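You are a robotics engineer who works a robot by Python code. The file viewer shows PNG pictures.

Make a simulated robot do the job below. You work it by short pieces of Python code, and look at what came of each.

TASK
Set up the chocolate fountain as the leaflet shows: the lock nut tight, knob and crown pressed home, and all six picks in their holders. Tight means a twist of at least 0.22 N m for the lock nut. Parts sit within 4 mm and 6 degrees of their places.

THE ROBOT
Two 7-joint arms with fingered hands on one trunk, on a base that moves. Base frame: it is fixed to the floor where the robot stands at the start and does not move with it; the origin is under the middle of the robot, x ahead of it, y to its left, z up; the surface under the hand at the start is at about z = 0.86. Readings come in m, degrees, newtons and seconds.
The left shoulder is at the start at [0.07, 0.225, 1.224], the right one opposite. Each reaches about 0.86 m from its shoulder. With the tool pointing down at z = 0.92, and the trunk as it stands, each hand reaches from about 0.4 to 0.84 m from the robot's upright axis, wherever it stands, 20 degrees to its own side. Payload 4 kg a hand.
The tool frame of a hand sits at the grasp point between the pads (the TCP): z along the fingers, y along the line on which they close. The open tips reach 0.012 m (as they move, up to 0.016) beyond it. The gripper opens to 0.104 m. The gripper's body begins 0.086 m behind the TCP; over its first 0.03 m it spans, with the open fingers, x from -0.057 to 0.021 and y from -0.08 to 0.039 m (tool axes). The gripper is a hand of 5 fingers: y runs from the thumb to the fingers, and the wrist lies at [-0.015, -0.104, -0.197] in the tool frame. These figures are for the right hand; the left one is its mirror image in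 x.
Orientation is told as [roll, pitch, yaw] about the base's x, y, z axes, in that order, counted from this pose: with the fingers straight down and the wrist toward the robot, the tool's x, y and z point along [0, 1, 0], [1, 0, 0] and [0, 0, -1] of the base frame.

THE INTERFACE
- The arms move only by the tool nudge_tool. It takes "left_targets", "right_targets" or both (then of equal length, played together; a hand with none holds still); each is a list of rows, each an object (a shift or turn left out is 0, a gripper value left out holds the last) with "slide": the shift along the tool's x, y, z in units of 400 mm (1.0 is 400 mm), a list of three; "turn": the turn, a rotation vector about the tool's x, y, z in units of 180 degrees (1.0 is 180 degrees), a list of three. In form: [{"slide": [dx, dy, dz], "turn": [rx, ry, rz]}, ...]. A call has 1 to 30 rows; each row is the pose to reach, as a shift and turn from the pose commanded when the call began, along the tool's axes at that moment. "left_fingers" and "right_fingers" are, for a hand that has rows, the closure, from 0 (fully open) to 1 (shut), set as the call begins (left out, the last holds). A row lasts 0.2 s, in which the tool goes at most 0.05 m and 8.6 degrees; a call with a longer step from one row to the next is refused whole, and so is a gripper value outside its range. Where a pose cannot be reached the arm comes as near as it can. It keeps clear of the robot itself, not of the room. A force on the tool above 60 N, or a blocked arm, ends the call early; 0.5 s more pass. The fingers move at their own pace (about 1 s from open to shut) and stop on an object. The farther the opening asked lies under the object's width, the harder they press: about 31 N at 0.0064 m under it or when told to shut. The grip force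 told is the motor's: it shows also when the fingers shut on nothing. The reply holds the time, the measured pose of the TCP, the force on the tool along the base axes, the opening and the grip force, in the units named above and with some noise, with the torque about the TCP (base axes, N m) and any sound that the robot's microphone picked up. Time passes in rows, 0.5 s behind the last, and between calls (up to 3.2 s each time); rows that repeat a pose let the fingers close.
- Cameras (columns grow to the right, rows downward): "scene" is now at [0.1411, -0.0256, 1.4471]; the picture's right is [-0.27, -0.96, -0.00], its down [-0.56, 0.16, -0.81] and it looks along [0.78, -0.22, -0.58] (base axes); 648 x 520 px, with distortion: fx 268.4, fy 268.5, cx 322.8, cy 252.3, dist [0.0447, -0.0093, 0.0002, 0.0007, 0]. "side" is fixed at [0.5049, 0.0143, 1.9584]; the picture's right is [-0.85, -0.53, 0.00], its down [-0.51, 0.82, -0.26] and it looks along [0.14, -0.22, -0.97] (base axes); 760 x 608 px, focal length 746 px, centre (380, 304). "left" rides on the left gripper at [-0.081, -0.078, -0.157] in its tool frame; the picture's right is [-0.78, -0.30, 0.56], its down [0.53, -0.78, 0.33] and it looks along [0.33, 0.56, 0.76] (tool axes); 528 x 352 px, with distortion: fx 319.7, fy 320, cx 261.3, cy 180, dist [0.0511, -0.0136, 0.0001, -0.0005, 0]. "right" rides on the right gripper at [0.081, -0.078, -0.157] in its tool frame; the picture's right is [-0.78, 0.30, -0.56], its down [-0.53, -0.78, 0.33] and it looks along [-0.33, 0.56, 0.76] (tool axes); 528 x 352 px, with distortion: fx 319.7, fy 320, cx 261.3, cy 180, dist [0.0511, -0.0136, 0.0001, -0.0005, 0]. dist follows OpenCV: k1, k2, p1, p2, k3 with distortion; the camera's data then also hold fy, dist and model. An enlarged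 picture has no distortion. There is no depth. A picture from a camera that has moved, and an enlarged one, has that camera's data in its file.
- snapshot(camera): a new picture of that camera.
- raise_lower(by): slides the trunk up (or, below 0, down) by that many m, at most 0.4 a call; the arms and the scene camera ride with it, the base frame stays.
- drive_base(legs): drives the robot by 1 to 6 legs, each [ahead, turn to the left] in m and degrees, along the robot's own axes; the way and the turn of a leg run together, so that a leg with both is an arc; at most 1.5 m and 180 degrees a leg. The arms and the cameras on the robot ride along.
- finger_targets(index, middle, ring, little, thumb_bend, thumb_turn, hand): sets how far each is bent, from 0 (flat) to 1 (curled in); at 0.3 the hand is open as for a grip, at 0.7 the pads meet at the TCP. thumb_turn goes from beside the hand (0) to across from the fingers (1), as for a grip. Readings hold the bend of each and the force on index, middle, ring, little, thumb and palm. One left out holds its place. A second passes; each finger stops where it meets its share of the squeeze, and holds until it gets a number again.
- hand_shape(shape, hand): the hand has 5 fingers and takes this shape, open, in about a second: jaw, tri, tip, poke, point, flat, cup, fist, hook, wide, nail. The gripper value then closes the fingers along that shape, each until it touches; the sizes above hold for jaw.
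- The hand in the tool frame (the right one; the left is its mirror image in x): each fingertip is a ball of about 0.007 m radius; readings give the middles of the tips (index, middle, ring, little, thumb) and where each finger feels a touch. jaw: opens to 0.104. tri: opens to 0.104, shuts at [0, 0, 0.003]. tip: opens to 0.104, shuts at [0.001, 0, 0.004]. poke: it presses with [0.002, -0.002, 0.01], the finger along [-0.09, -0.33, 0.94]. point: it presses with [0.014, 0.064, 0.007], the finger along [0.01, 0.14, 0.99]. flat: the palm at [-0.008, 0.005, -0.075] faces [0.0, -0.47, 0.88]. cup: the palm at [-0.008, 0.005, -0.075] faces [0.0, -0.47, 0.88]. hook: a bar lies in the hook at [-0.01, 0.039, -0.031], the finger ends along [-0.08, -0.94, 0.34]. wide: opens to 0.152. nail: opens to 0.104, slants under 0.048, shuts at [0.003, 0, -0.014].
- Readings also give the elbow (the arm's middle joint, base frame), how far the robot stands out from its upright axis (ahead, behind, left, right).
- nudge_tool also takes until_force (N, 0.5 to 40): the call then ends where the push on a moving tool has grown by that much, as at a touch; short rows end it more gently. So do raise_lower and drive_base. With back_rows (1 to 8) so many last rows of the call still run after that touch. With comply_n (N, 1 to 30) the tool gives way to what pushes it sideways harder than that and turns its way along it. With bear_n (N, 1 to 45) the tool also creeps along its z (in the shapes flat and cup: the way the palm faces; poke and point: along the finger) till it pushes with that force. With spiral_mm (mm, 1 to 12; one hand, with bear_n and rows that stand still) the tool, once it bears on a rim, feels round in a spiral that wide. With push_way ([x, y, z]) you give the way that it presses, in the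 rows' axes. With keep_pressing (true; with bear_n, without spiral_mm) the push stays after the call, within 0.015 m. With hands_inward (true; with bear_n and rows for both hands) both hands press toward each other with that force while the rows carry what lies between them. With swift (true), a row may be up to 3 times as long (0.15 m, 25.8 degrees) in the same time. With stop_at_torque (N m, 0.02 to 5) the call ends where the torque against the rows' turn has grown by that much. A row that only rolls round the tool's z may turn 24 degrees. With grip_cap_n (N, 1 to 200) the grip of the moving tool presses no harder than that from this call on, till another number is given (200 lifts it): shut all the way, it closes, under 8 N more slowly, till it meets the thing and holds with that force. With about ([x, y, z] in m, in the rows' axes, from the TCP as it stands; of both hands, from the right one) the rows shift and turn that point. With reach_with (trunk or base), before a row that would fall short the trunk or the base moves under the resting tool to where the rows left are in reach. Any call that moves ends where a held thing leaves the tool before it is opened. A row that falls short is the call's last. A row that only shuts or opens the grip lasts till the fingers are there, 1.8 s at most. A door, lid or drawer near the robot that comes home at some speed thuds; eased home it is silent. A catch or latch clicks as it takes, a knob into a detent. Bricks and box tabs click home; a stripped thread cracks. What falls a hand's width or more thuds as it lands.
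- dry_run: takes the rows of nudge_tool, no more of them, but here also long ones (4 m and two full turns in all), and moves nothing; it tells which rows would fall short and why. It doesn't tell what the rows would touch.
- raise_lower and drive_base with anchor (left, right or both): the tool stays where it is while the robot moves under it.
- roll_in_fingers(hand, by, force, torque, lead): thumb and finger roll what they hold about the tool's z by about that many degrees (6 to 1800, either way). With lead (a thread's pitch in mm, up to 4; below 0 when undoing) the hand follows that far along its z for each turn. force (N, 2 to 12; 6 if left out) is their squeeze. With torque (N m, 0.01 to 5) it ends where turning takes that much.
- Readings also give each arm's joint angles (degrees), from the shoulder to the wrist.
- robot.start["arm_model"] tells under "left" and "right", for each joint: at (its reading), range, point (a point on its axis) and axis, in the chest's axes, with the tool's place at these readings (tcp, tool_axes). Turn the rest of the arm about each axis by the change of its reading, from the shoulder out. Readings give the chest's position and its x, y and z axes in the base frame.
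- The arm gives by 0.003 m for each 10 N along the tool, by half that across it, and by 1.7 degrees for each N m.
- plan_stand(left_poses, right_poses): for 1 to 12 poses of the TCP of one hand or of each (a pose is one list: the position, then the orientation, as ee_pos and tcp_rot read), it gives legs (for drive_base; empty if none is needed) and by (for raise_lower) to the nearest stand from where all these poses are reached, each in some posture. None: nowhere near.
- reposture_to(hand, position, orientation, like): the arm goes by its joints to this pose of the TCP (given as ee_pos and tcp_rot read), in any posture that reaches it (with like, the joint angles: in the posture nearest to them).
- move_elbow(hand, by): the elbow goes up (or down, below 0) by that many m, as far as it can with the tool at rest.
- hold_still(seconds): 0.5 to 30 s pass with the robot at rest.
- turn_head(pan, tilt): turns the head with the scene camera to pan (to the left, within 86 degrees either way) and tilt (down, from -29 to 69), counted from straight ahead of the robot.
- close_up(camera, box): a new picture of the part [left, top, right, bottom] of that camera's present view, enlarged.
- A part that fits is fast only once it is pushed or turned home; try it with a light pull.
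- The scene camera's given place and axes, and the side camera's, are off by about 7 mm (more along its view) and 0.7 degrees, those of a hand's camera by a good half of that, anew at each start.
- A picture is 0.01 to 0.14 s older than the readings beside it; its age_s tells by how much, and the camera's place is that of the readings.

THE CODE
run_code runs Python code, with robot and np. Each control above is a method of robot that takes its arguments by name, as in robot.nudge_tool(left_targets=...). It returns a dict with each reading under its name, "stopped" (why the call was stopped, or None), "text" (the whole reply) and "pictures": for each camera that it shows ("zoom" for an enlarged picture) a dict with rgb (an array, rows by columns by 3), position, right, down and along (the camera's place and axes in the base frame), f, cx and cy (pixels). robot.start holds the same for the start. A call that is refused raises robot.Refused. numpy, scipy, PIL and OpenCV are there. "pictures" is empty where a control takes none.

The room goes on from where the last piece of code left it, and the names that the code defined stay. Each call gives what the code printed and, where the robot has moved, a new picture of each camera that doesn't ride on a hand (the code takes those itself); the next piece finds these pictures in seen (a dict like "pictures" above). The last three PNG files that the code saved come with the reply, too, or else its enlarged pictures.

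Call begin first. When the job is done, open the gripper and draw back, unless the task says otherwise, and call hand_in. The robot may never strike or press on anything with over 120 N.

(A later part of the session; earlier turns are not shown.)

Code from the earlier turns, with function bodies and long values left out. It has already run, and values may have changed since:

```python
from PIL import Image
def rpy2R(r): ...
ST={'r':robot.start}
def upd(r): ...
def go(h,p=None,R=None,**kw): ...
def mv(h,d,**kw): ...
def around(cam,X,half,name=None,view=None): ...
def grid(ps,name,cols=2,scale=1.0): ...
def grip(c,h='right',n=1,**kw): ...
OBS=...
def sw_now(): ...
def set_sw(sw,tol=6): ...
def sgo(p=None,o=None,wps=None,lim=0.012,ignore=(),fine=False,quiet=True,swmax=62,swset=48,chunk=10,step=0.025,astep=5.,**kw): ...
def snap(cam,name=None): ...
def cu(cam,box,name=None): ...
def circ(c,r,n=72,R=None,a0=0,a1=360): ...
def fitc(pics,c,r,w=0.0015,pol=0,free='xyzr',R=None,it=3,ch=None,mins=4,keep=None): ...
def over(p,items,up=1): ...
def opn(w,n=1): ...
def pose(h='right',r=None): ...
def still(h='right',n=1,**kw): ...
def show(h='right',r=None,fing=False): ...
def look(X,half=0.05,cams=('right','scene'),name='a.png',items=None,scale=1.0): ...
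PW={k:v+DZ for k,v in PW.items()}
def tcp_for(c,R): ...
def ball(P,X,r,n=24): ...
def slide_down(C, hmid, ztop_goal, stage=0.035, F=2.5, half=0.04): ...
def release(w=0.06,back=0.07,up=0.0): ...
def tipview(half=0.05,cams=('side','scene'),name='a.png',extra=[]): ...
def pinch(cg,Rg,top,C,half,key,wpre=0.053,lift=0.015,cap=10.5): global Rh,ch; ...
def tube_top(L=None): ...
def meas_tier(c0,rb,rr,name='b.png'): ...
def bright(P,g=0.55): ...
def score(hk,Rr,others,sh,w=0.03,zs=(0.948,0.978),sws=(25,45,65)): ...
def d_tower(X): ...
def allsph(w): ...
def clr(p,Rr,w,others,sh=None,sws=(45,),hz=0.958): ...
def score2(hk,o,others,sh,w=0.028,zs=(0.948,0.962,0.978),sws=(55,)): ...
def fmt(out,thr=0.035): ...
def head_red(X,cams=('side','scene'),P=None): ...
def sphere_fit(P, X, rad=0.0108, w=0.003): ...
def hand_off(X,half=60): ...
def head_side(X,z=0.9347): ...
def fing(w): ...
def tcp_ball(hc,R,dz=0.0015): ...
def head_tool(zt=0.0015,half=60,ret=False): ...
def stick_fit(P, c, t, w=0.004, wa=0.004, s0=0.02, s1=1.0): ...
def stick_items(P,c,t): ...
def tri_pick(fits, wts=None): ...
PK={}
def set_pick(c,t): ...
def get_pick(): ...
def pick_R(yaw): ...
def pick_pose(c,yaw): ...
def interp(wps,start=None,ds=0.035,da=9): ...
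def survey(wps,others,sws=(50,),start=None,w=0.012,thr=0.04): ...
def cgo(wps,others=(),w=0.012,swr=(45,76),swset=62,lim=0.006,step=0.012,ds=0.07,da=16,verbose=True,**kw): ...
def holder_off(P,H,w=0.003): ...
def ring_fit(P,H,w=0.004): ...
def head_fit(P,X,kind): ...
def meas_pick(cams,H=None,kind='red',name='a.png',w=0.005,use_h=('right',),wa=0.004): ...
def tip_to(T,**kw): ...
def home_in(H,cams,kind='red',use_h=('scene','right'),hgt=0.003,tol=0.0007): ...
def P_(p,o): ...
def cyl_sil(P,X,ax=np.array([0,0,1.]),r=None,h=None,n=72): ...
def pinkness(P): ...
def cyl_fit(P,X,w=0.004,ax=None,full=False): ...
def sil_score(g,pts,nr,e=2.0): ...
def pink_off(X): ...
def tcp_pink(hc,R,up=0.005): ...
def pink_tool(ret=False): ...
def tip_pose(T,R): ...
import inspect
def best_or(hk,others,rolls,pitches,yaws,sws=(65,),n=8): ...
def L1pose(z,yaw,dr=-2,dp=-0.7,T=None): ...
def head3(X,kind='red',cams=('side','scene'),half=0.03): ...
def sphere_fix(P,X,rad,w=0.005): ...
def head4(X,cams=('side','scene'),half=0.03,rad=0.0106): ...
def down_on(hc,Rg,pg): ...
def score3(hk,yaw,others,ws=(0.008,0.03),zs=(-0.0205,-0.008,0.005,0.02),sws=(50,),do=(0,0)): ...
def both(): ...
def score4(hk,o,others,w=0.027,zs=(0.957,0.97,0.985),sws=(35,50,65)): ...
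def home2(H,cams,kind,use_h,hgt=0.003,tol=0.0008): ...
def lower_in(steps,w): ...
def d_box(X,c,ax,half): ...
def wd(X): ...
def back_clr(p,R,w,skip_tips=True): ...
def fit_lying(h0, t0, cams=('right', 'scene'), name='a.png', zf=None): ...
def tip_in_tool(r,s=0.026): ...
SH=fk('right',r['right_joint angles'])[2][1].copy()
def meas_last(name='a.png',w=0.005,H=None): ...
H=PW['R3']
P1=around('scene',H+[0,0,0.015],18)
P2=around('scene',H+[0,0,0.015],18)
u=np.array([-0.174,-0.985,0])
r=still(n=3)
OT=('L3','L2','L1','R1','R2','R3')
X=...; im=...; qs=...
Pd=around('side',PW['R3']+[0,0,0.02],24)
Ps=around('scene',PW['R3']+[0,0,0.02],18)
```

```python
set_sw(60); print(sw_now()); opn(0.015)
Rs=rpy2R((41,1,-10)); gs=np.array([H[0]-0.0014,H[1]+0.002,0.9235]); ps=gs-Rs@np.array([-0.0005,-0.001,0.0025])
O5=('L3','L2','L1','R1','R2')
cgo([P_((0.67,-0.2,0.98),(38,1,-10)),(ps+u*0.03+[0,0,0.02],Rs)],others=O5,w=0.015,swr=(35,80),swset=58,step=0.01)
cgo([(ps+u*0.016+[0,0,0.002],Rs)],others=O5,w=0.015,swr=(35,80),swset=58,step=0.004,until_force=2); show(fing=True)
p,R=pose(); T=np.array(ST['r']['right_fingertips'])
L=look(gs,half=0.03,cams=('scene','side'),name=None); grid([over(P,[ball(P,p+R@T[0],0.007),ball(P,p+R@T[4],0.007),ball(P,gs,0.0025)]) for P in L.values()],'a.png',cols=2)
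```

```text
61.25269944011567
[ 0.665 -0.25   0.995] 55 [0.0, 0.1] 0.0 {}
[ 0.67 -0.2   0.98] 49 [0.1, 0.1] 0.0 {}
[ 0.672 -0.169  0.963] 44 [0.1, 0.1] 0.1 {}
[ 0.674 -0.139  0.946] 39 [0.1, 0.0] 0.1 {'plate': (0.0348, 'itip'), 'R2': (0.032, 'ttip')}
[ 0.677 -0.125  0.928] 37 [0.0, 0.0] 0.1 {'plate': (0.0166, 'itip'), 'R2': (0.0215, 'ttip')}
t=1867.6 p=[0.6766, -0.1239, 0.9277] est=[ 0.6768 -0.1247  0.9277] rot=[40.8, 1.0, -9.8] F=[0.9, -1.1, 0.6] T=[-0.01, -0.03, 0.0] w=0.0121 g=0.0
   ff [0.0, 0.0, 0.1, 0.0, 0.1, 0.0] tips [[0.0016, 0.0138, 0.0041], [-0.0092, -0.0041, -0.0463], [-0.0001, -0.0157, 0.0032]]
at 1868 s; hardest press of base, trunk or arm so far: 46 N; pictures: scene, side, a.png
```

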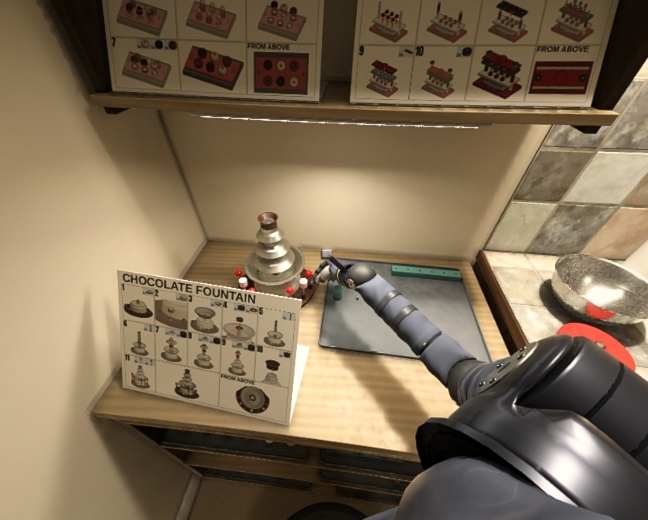

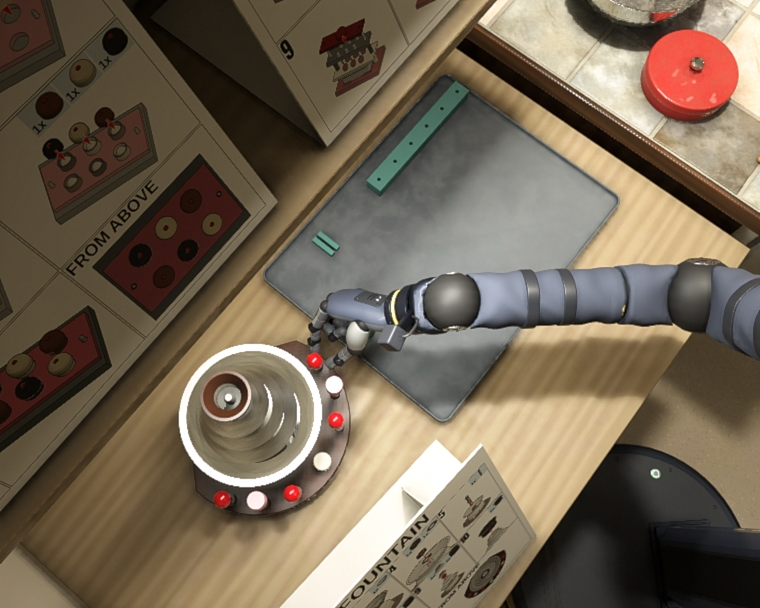

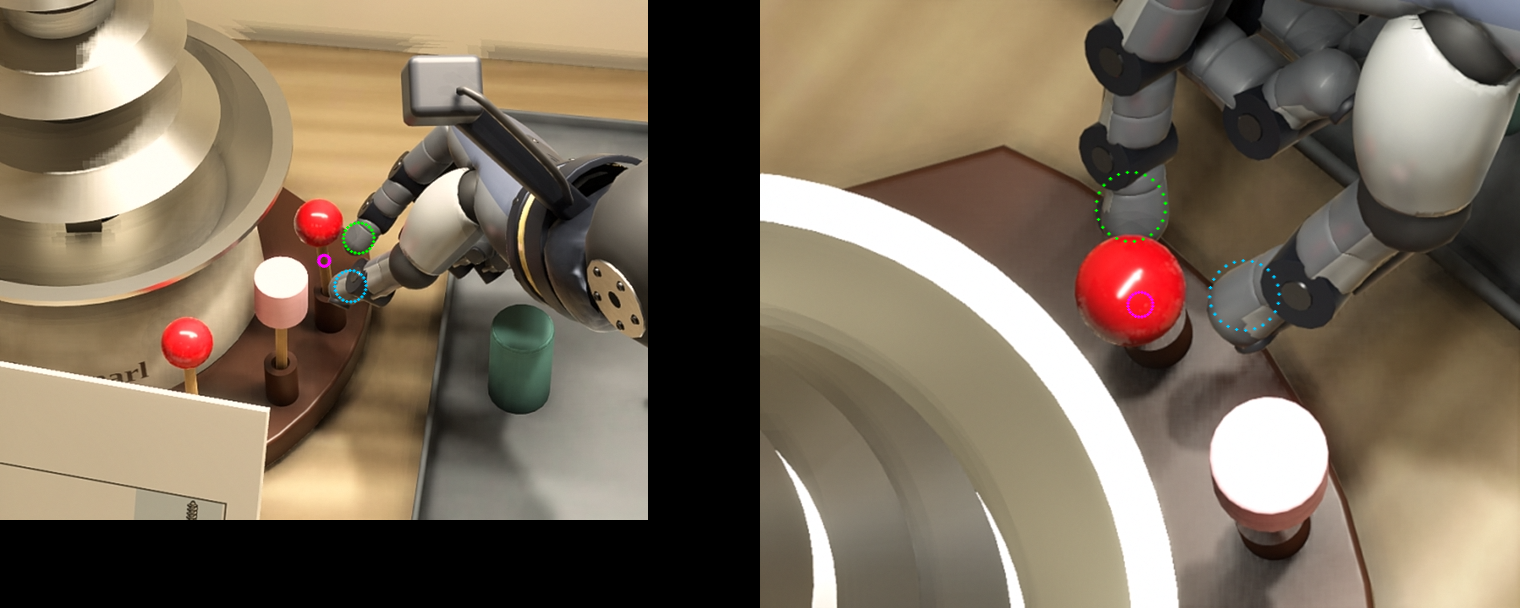

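```python
r=go('right',ps+[0.0006,0,0],Rs,step=0.002,quiet=True,until_force=1.5); print(r['stopped'])
r=grip(1.0,n=6,grip_cap_n=2.5); show(fing=True)
X,qs,im=head4(H+[0,0,0.0495],half=0.02); print((X-H).round(4),qs); grid(im,'a.png',cols=2)
```

```text
None
t=1871.8 p=[0.6804, -0.1086, 0.9257] est=[ 0.6802 -0.109   0.9257] rot=[41.0, 1.0, -9.9] F=[-0.4, 0.6, -1.4] T=[-0.05, -0.02, -0.01] w=0.0 g=2.0
   ff [2.3, 0.1, 0.1, 0.1, 1.8, 0.0] tips [[0.0023, 0.0049, 0.0042], [-0.0092, -0.0034, -0.0518], [0.0005, -0.006, 0.0031]]
   >> right_mean force: [0.21, 0.46, -0.19] | right_touch: [[-0.0019, 0.0029, -0.0025], -, -, -, [-0.0027, -0.001, -0.0008]]
[-0.0013 -0.0039  0.0495] [74, 41]
at 1872 s; hardest press of base, trunk or arm so far: 46 N; pictures: scene, side, a.png
```

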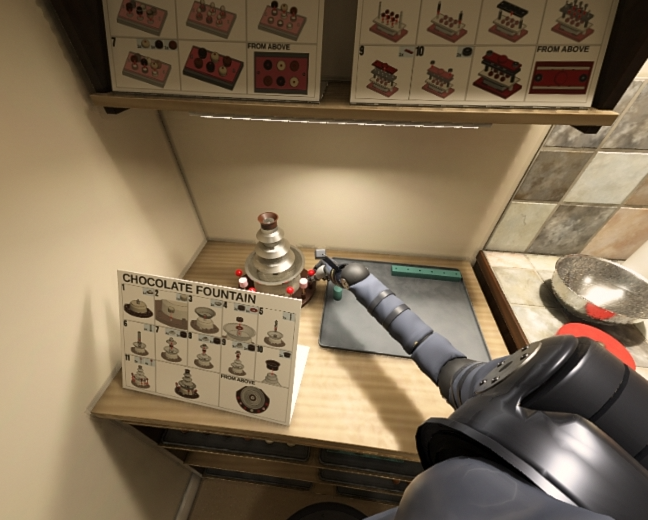

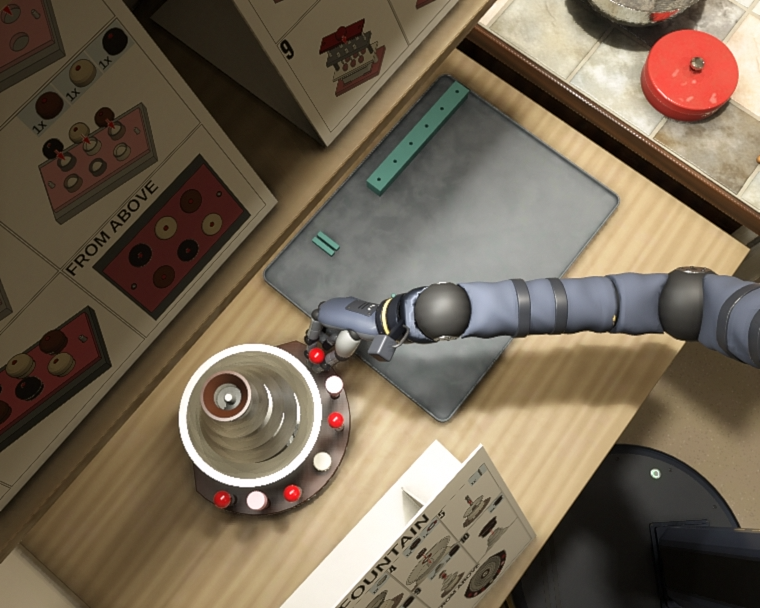

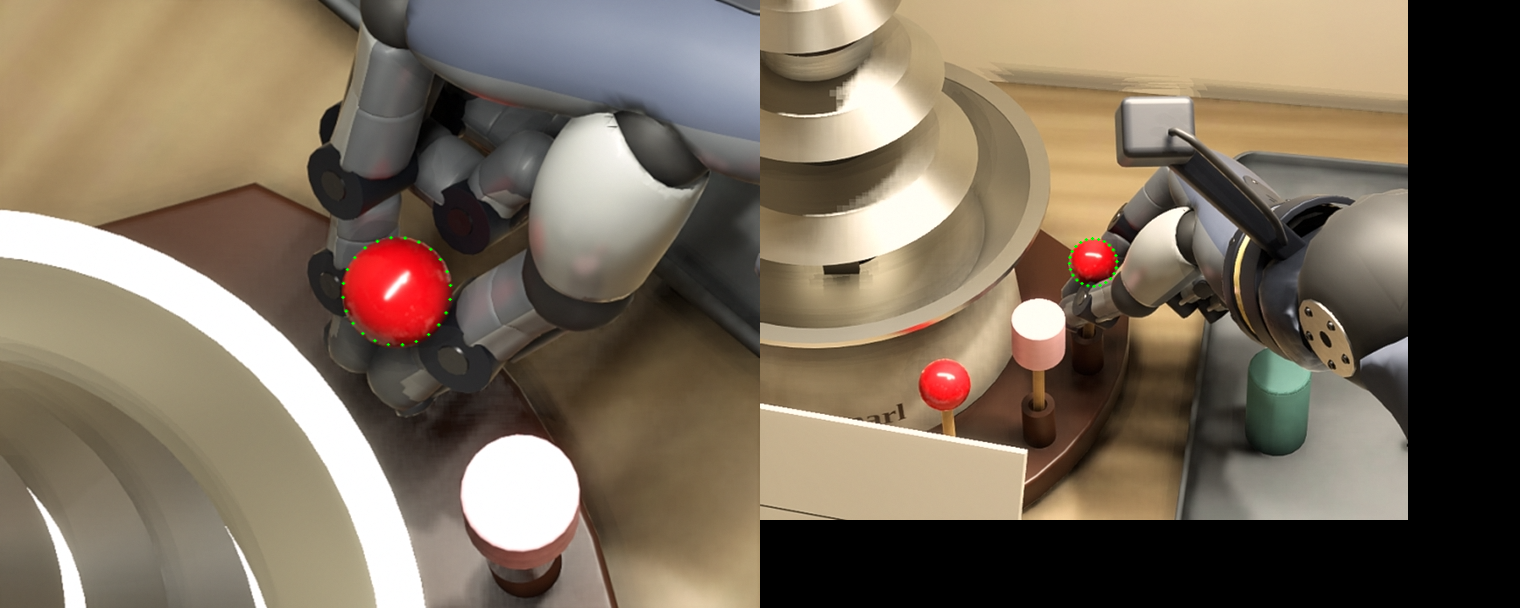

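```python
for i in range(5):
    d=(H-X)*[1,1,0]+[-0.0003,0.0002,0]
    if np.linalg.norm(d)<0.0007: break
    r=mv('right',d*0.45,step=0.0007,quiet=True,until_force=1.5); r=still(n=3)
    X,qs,im=head4(H+[0,0,0.0495],half=0.02); print((X-H).round(4),r['right_mean force'],r['right_finger forces'][::4])
r=opn(0.014,n=6); X,qs,im=head4(H+[0,0,0.0495],half=0.02); print('released',(X-H).round(4),r['right_finger forces']); grid(im,'a.png',cols=2)
```

```text
[-0.0005 -0.0037  0.05  ] [0.21, 0.48, -0.09] [1.9, 1.5]
[-0.0003 -0.0032  0.0513] [-0.01, 0.25, -0.03] [1.4, 0.4]
[-0.0013 -0.0011  0.0521] [0.18, 0.41, 0.06] [0.6, 0.5]
[-0.0012  0.0001  0.053 ] [0.17, -0.24, 0.2] [0.6, 0.2]
[-0.      0.0001  0.053 ] [0.22, 0.26, 0.13] [0.6, 0.2]
released [-0.0016  0.0038  0.0495] [0.1, 0.0, 0.0, 0.1, 0.1, 0.0]
at 1882 s; hardest press of base, trunk or arm so far: 46 N; pictures: scene, side, a.png
```

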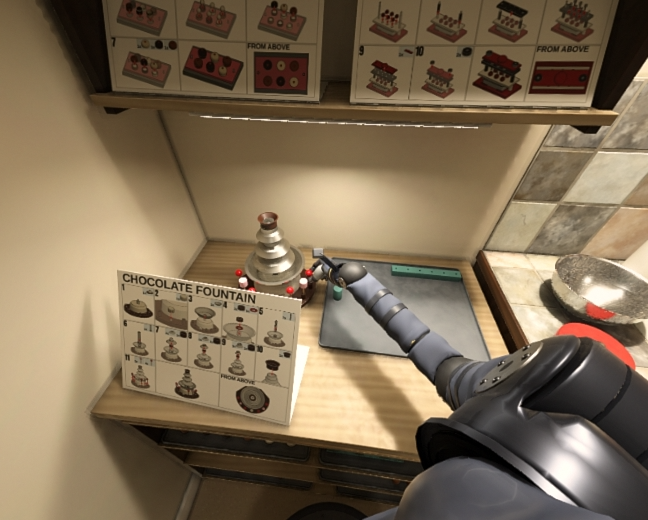

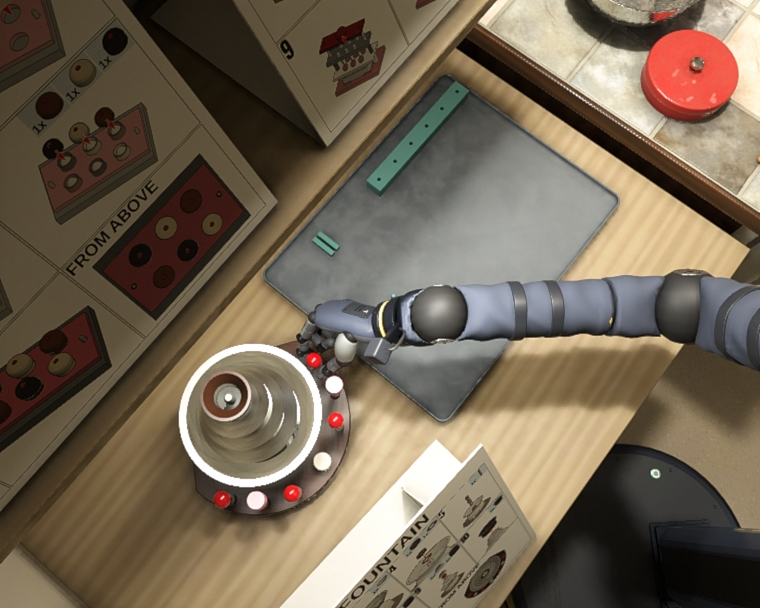

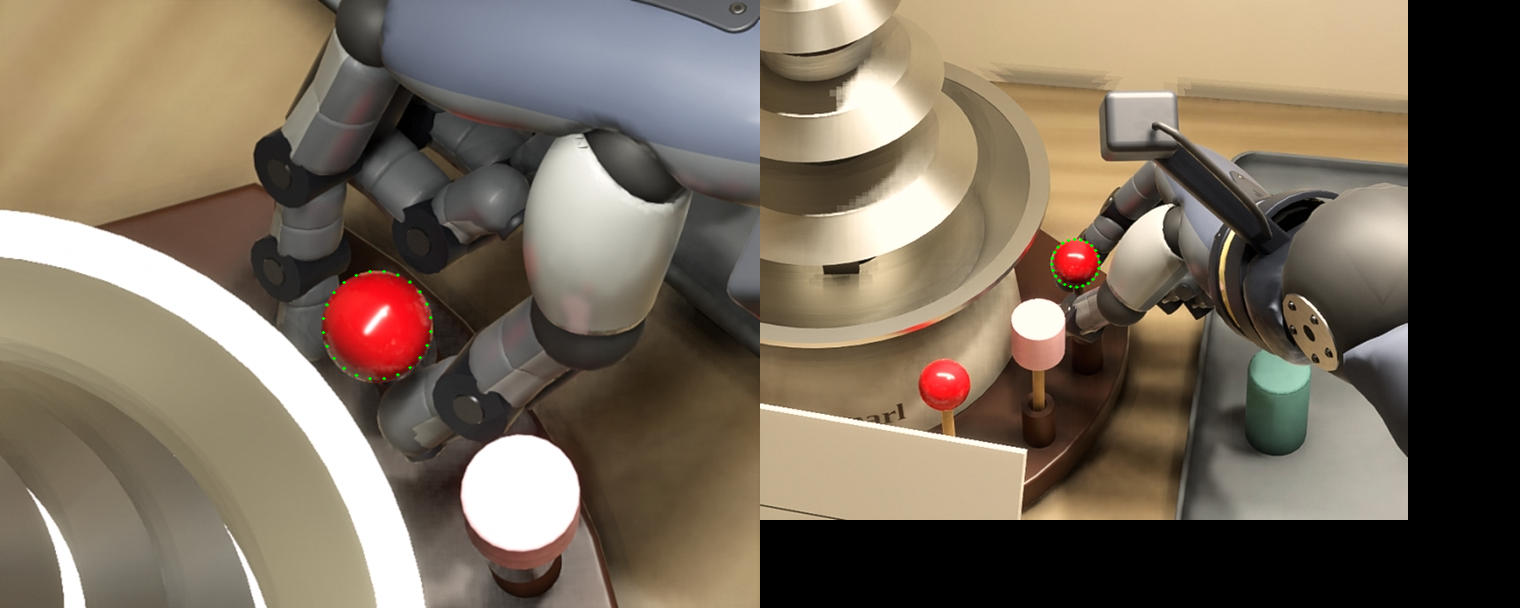

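```python
p,R=pose(); print(p)
r=go('right',p+u*0.034+[0,0,0.001],R,step=0.003,quiet=True,until_force=1.5); print(r['stopped'])
X,qs,im=head4(H+[0,0,0.0495],half=0.02); print((X-H).round(4))
r=mv('right',[0,0,0.024],step=0.005,quiet=True); opn(0.032)
Rh=rpy2R((35,0,-10)); ph=X-Rh@np.array([0.0005,-0.0005,0.0035])
print(fmt(clr(ph,Rh,0.032,O5,SH,(sw_now(),)),0.03), sw_now())
if sw_now()<45: set_sw(55)
r=go('right',ph+u*0.018,Rh,step=0.004,quiet=True,until_force=1.5)
r=go('right',ph,Rh,step=0.002,quiet=True,until_force=1.5); show(fing=True)
P,h=head_tool(zt=0.0035,ret=True)
p,R=pose(); T=np.array(ST['r']['right_fingertips'])
L=look(X,half=0.03,cams=('right','scene','side'),name=None); grid([over(P,[ball(P,p+R@T[0],0.007),ball(P,p+R@T[4],0.007)]) for P in L.values()],'a.png',cols=3,scale=0.8)
```

```text
[ 0.6815 -0.1033  0.9257]
None
[-0.0017  0.0038  0.0494]
{'tow': (0.0166, 'itip/bowl'), 'R2': (0.0043, 'ttip')} 39.701919955605774
t=1892.4 p=[0.678, -0.1093, 0.9518] est=[ 0.6785 -0.1085  0.9525] rot=[35.3, 0.2, -10.1] F=[0.6, 0.1, 0.3] T=[-0.01, 0.02, 0.01] w=0.0329 g=0.0
   ff [0.0, 0.1, 0.0, 0.0, 0.0, 0.1] tips [[-0.0002, 0.0234, 0.0037], [-0.0092, -0.0047, -0.0467], [-0.0002, -0.0244, 0.0033]]
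   head in tool: perp [0.0012 0.0017 0.0038] on x=0 [0.     0.0029 0.0062] r 0.0103 62
at 1892 s; hardest press of base, trunk or arm so far: 46 N; pictures: scene, side, a.png
```

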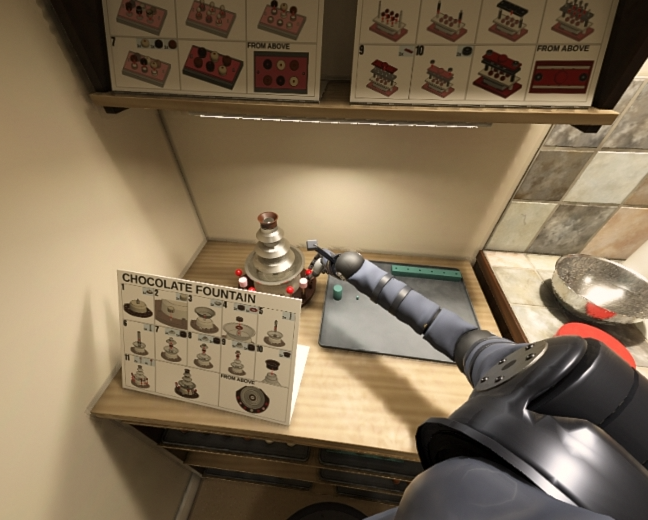

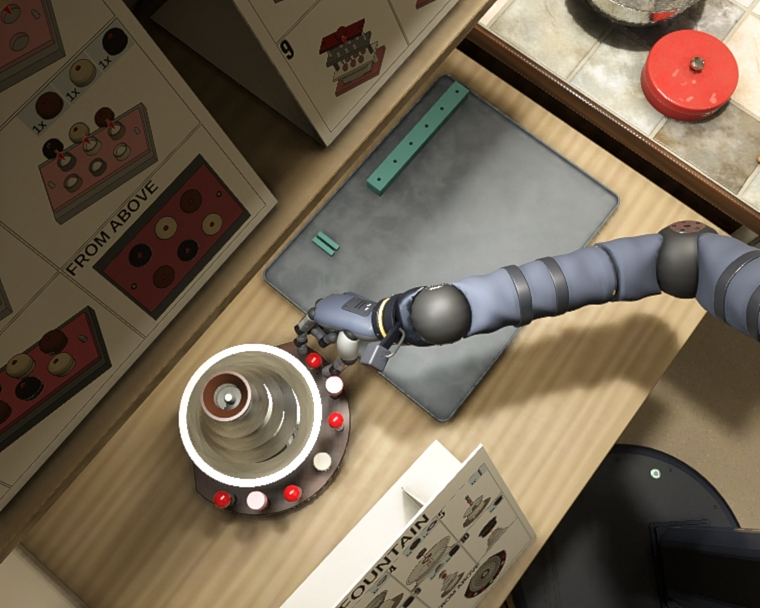

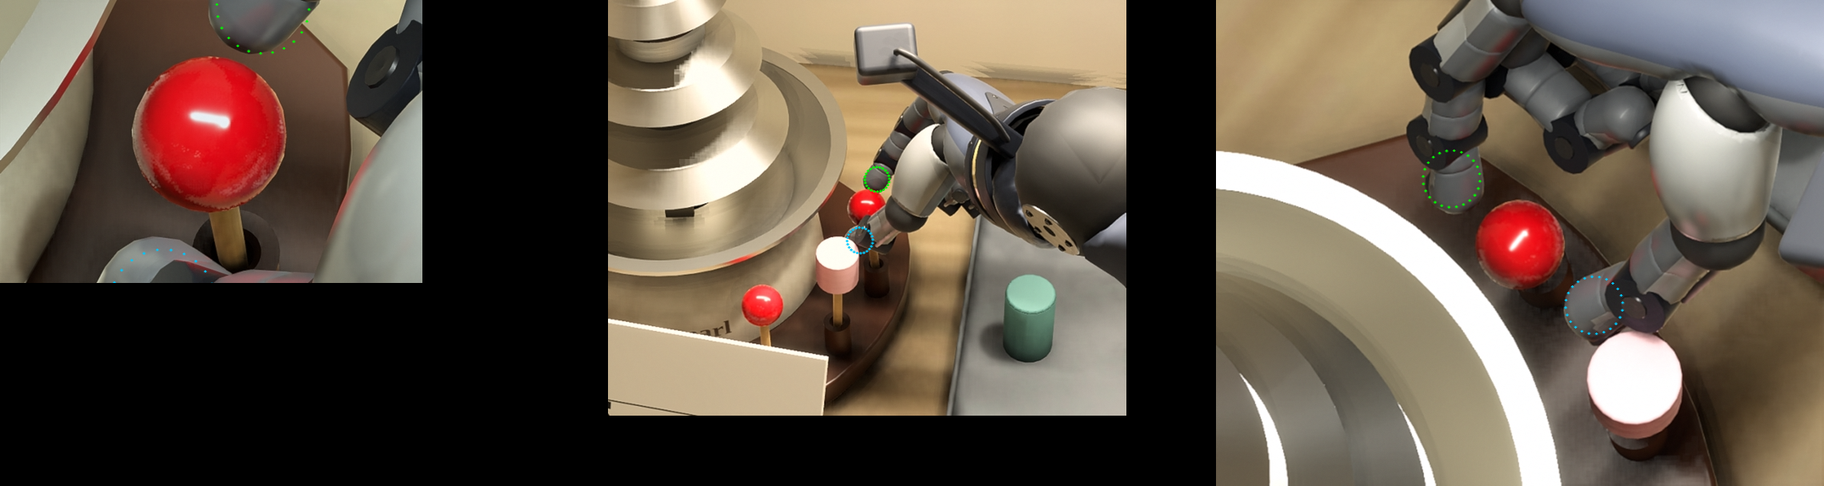

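```python
mv('right',[0.0015,-0.0003,0.001],step=0.001,quiet=True); opn(0.026); r=grip(1.0,n=5,grip_cap_n=1.5); show(fing=True)
X,qs,im=head4(H+[0,0,0.0495],half=0.02); print((X-H).round(4),qs)
for i in range(4):
    d=(H-X)*[1,1,0]+[-0.0002,0.0001,0]
    if np.linalg.norm(d)<0.0007 or r['right_finger forces'][0]<0.3: break
    r=mv('right',d*0.7,step=0.0007,quiet=True,until_force=1.5); r=still(n=2)
    X,qs,im=head4(H+[0,0,0.0495],half=0.02); print((X-H).round(4),qs,r['right_mean force'],r['right_finger forces'][::4])
grid(im,'a.png',cols=2)
```

```text
t=1895.9 p=[0.6794, -0.1097, 0.9533] est=[ 0.6799 -0.1089  0.9534] rot=[35.3, 0.2, -10.1] F=[-0.1, -0.8, 0.7] T=[0.0, -0.03, 0.01] w=0.017 g=1.4
   ff [2.1, 0.0, 0.0, 0.1, 1.9, 0.0] tips [[0.0001, 0.0152, 0.0032], [-0.0084, -0.0042, -0.0503], [-0.0003, -0.0174, 0.0036]]
   >> right_mean force: [-0.01, -0.25, 0.23] | right_touch: [[-0.001, 0.0095, 0.0054], -, -, -, [0.0, -0.0103, 0.0047]]
[-0.0011  0.0032  0.0495] [43, 28]
[-0.001   0.0011  0.0493] [45, 28] [-0.19, 0.08, -0.04] [2.0, 1.9]
[0.0001 0.0005 0.0496] [45, 28] [0.07, -0.13, 0.32] [1.9, 2.0]
at 1899 s; hardest press of base, trunk or arm so far: 46 N; pictures: scene, side, a.png
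```

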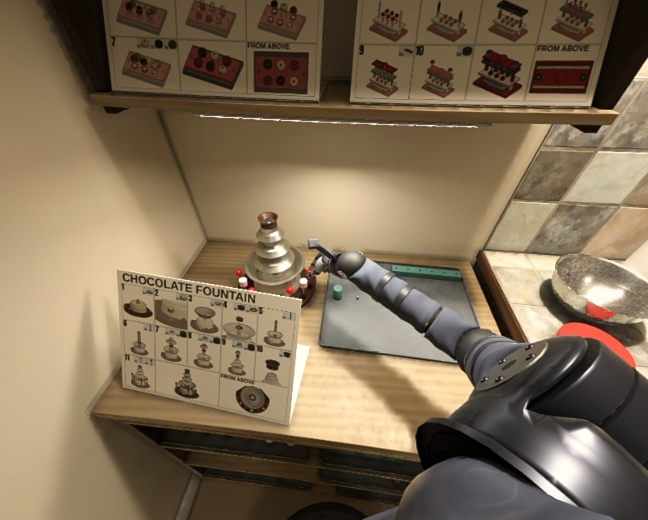

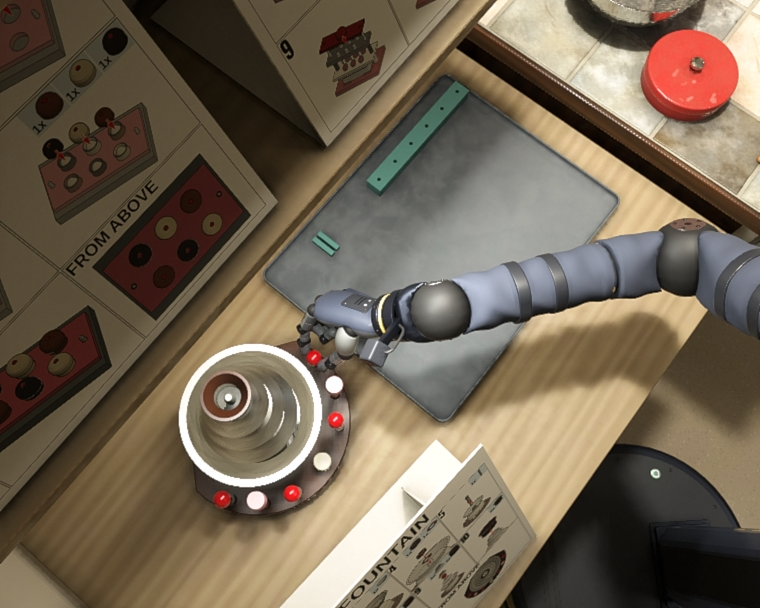

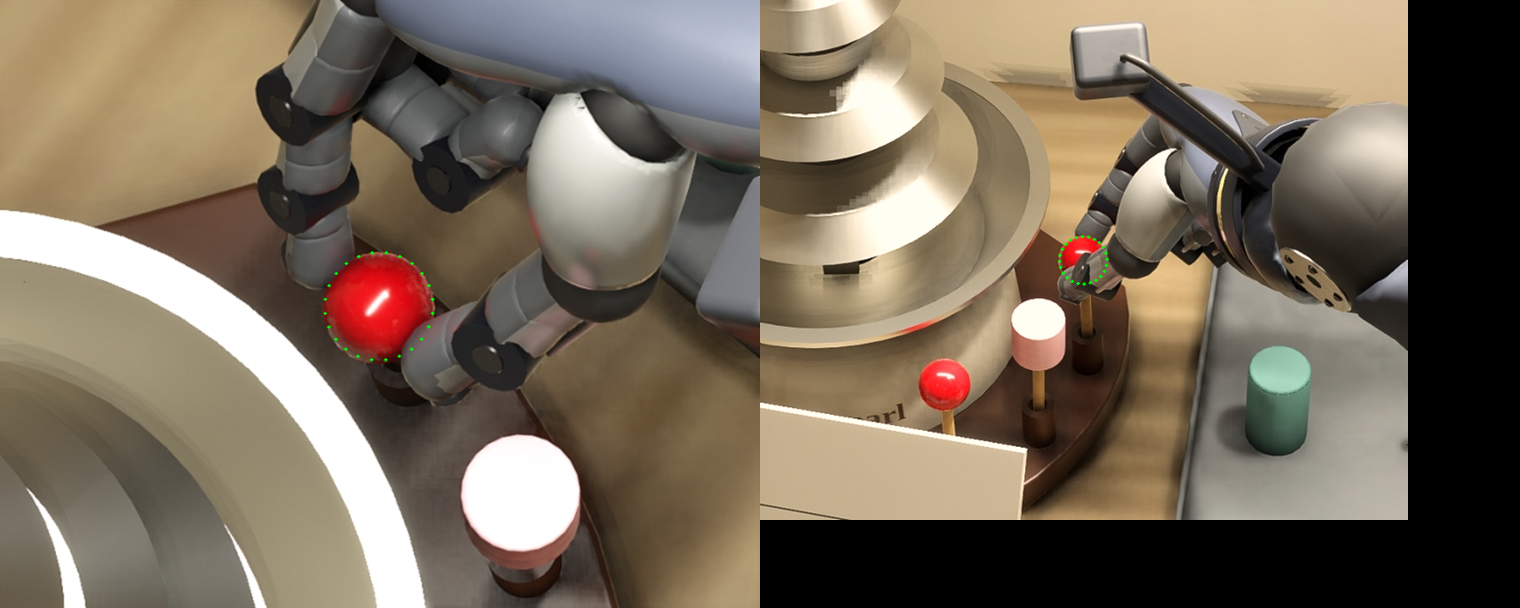

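```python
mv('right',[0,-0.0007,0],step=0.0007,quiet=True)
r=opn(0.021,n=5); X,qs,im=head4(H+[0,0,0.0495],half=0.02); print((X-H).round(4),qs,r['right_finger forces'][::4],r['right_width'])
r=opn(0.029,n=6); X,qs,im=head4(H+[0,0,0.0495],half=0.02); print((X-H).round(4),qs,r['right_finger forces'][::4],r['right_width'])
p,R=pose(); r=go('right',p+u*0.03+[0,0,0.006],R,step=0.003,quiet=True,until_force=1.5); print(r['stopped'])
X,qs,im=head4(H+[0,0,0.0495],half=0.02); print((X-H).round(4),qs); grid(im,'a.png',cols=2)
```

```text
[-0.0002 -0.0007  0.0494] [48, 28] [0.0, 0.0] 0.0201
[0.002  0.0026 0.0493] [53, 32] [0.0, 0.1] 0.0267
None
[0.0019 0.0026 0.0494] [76, 44]
at 1906 s; hardest press of base, trunk or arm so far: 46 N; pictures: scene, side, a.png
```

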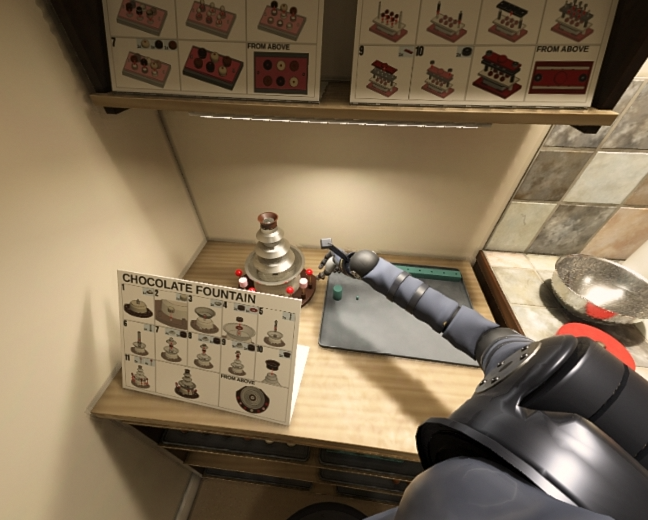

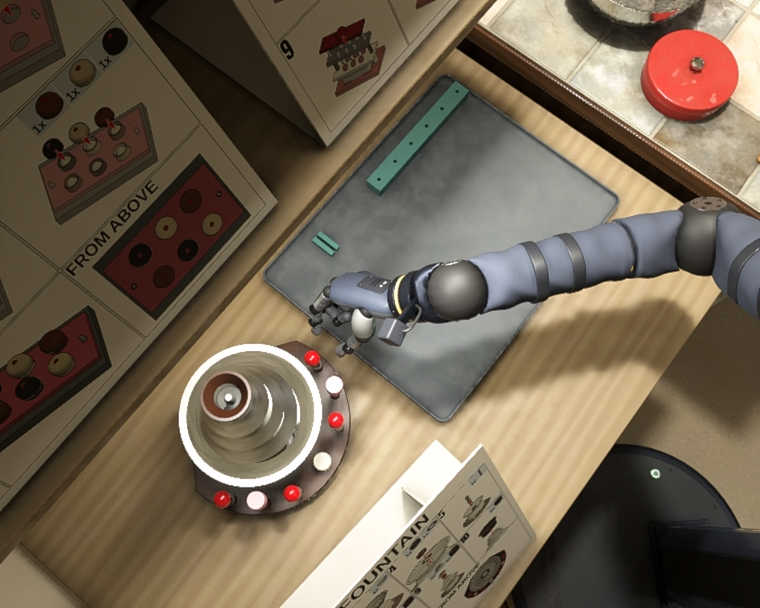

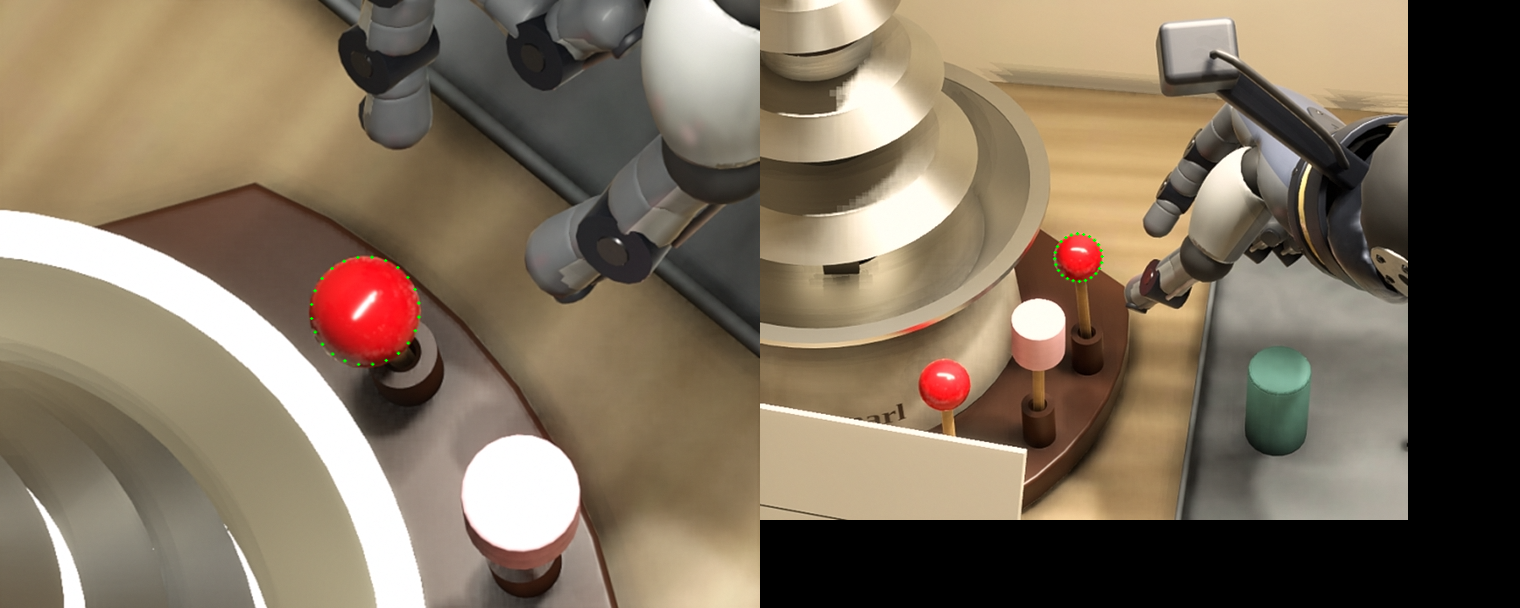

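```python
cgo([P_((0.665,-0.2,0.99),(30,0,-10)),P_((0.64,-0.32,1.02),(15,0,-5))],others=OT,w=0.029,swr=(35,75),swset=58,step=0.012)
if sw_now()>70: upd(robot.move_elbow(hand='right',by=-0.05))
print(sw_now())
sgo((0.58,-0.42,1.06),(0,0,0),swmax=85); print(sw_now())
upd(robot.hand_shape(shape='jaw',hand='right')); r=grip(0.0,n=3,grip_cap_n=200); show()
Pa=around('scene',(0.69,0.0,1.0),62); Pb=around('side',(0.68,0.0,0.97),115)
Pl=cu('scene',[160,352,300,428])
grid([over(Pa,[]),over(Pb,[])],'a.png',cols=2,scale=1.2); grid([over(Pl,[])],'b.png',cols=1,scale=2.0)
```

```text
[ 0.665 -0.2    0.99 ] 63 [0.0, 0.1] 0.0 {}
[ 0.653 -0.26   1.005] 74 [0.0, 0.1] 0.1 {}
[ 0.64 -0.32  1.02] 84 [0.1, 0.0] 0.1 {}
73.75172328272356
70.7080532748429
t=1916.2 p=[0.5797, -0.4207, 1.0595] est=[ 0.5799 -0.4202  1.0599] rot=[-0.1, -0.2, -0.1] F=[-0.6, -0.8, 0.0] T=[0.01, 0.01, -0.01] w=0.0952 g=0.1
   >> right_mean force: [-0.24, -0.01, -0.58]
at 1920 s; hardest press of base, trunk or arm so far: 46 N; pictures: scene, side, a.png, b.png
```

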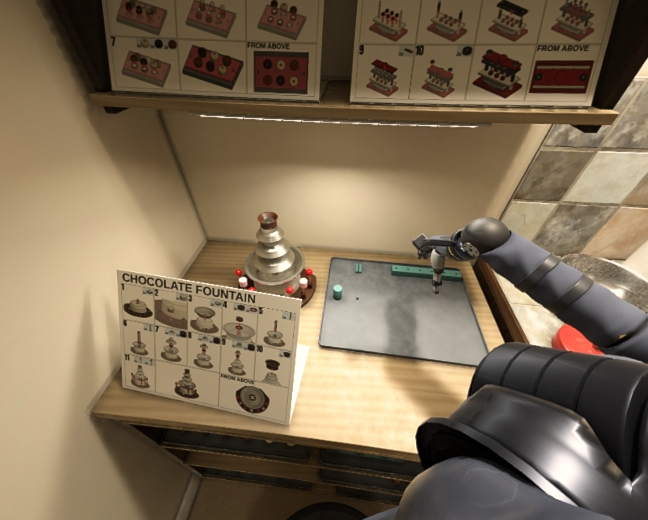

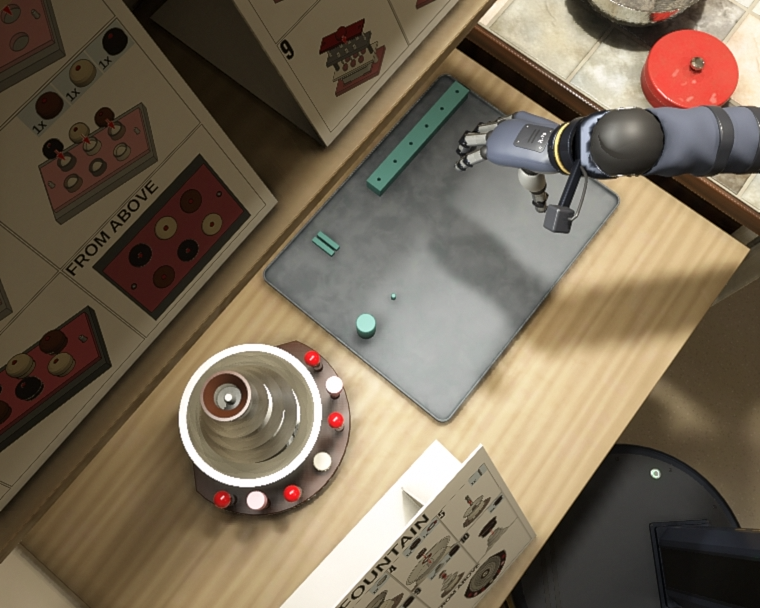

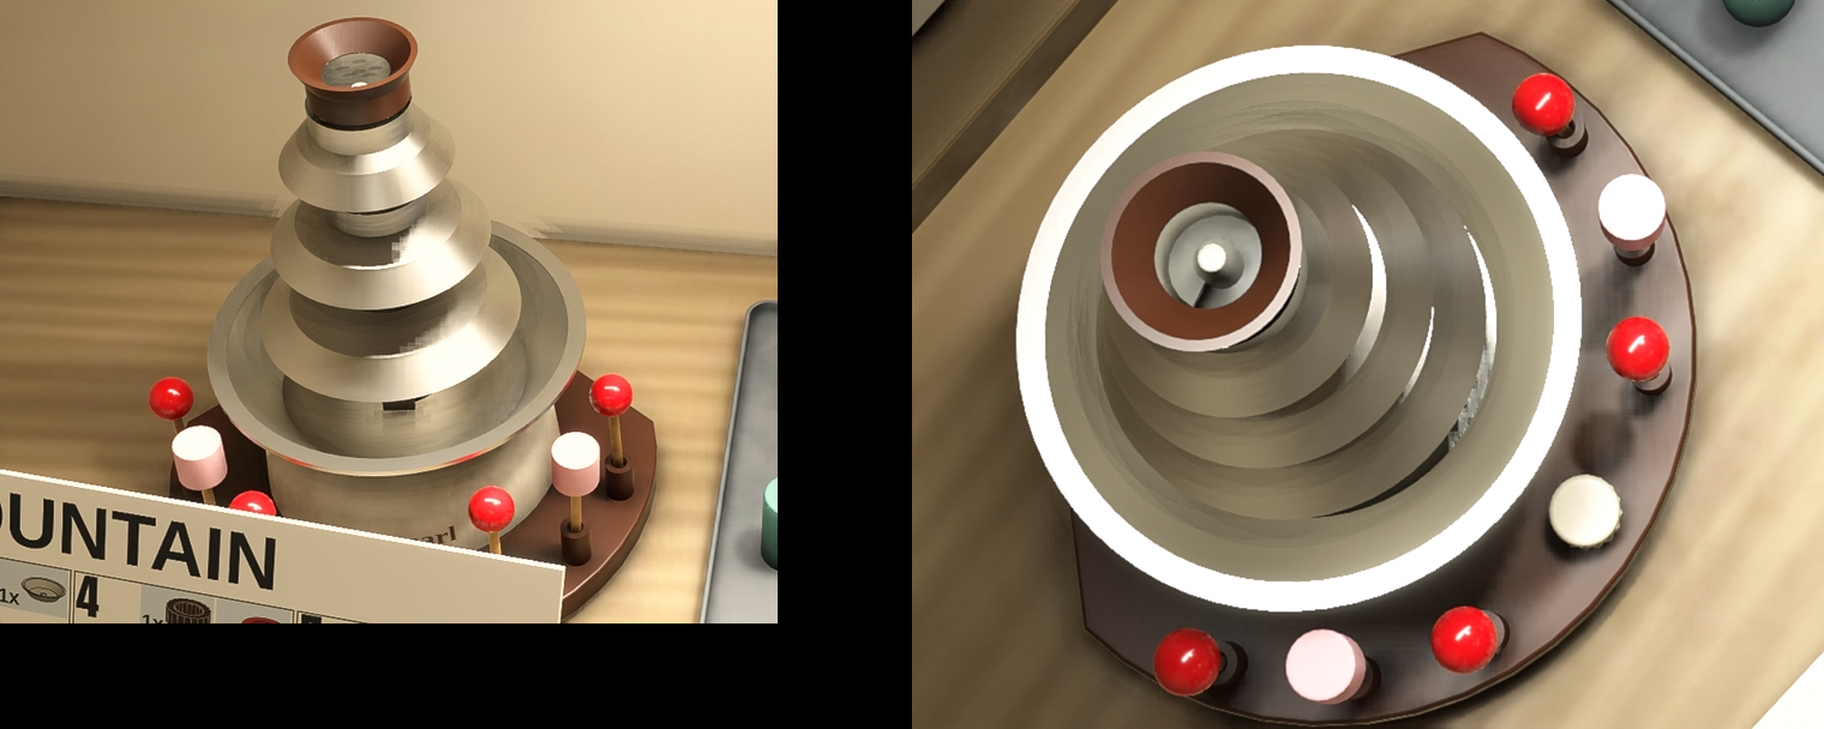

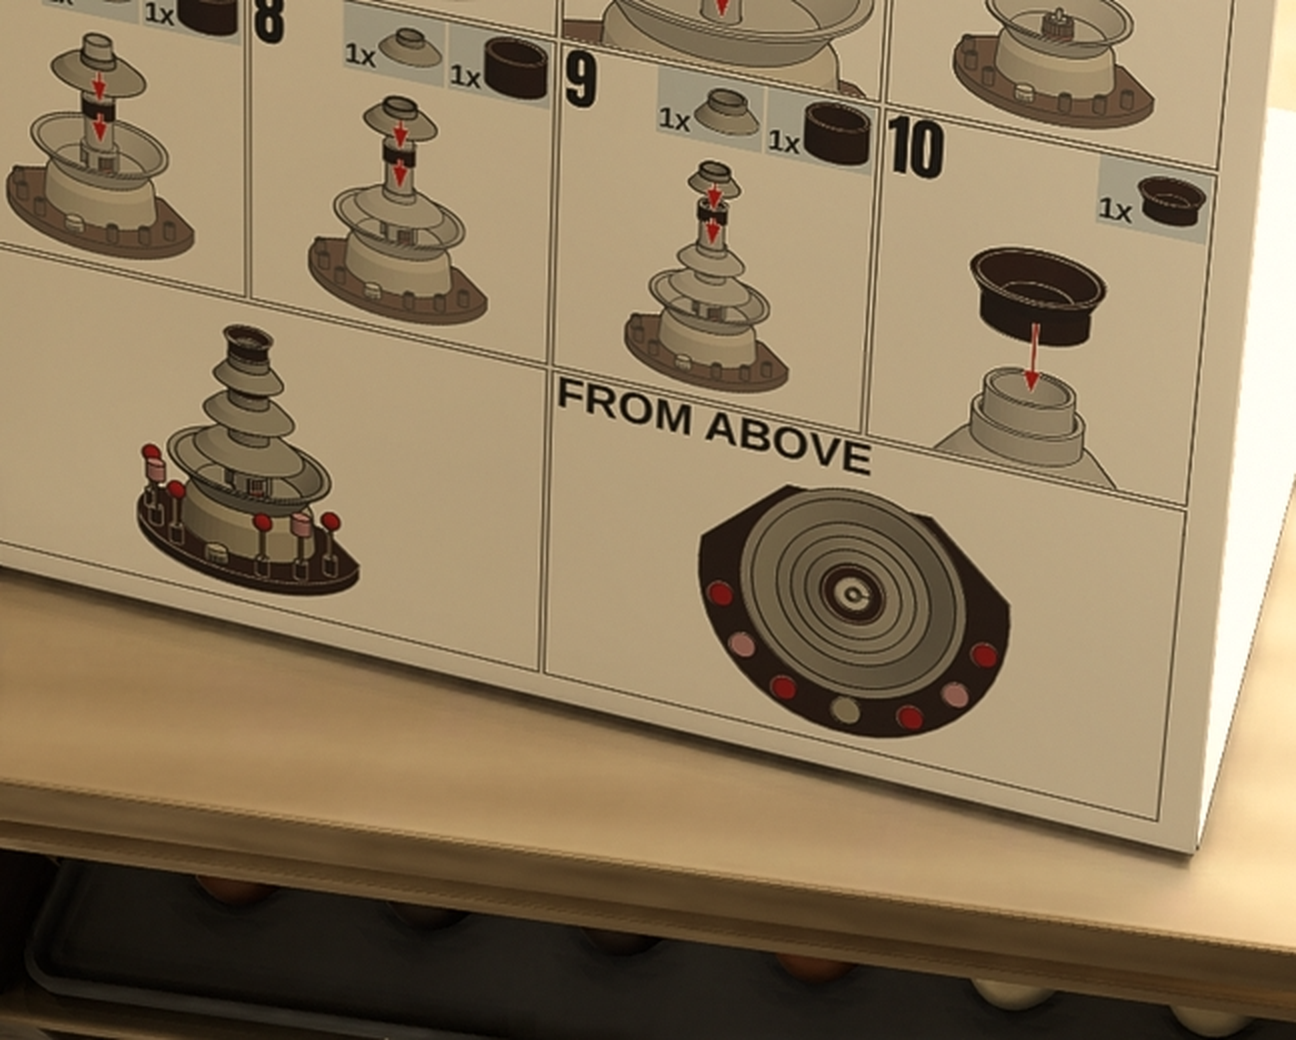

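```python
upd(robot.hold_still(seconds=3))
for k in ('L3','L1','R1','R3'):
    X,qs,_=head4(PW[k]+[0,0,0.0495],half=0.02); print(k,(X-PW[k]).round(4),round(np.linalg.norm((X-PW[k])[:2]),4))
for k in ('L2','R2'):
    L=look(PW[k]+[0,0,0.059],half=0.02,cams=('side','scene'),name=None)
    print(k,fitc(list(L.values()),PW[k]+[0,0,0.059],0.0105,0.004,free='xyz',mins=1.0),PW[k])
L=look((0.7079,0.0005,1.139),half=0.035,cams=('side','scene'),name=None)
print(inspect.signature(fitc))
for rad in (0.025,0.026,0.027): print('crown',rad,fitc(list(L.values()),np.array([0.7079,0.0005,1.139]),rad,0.004,free='xyz',mins=1.0))
s0=robot.start['pictures']['side']['rgb']; s1=snap('side')['rgb']
Image.fromarray(np.hstack([s0,s1])).save('a.png')
```

```text
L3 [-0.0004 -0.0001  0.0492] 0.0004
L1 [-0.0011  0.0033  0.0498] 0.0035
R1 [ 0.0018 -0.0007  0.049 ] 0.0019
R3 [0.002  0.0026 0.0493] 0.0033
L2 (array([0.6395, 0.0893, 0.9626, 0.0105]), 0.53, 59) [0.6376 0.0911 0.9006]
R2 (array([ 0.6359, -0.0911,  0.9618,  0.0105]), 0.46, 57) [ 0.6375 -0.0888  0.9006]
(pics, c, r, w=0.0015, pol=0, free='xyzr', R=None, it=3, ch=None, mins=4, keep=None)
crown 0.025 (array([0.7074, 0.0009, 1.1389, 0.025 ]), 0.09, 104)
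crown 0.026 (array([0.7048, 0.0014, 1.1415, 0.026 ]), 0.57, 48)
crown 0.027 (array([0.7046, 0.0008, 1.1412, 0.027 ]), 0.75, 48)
at 1946 s; hardest press of base, trunk or arm so far: 46 N; pictures: scene, side, a.png
```

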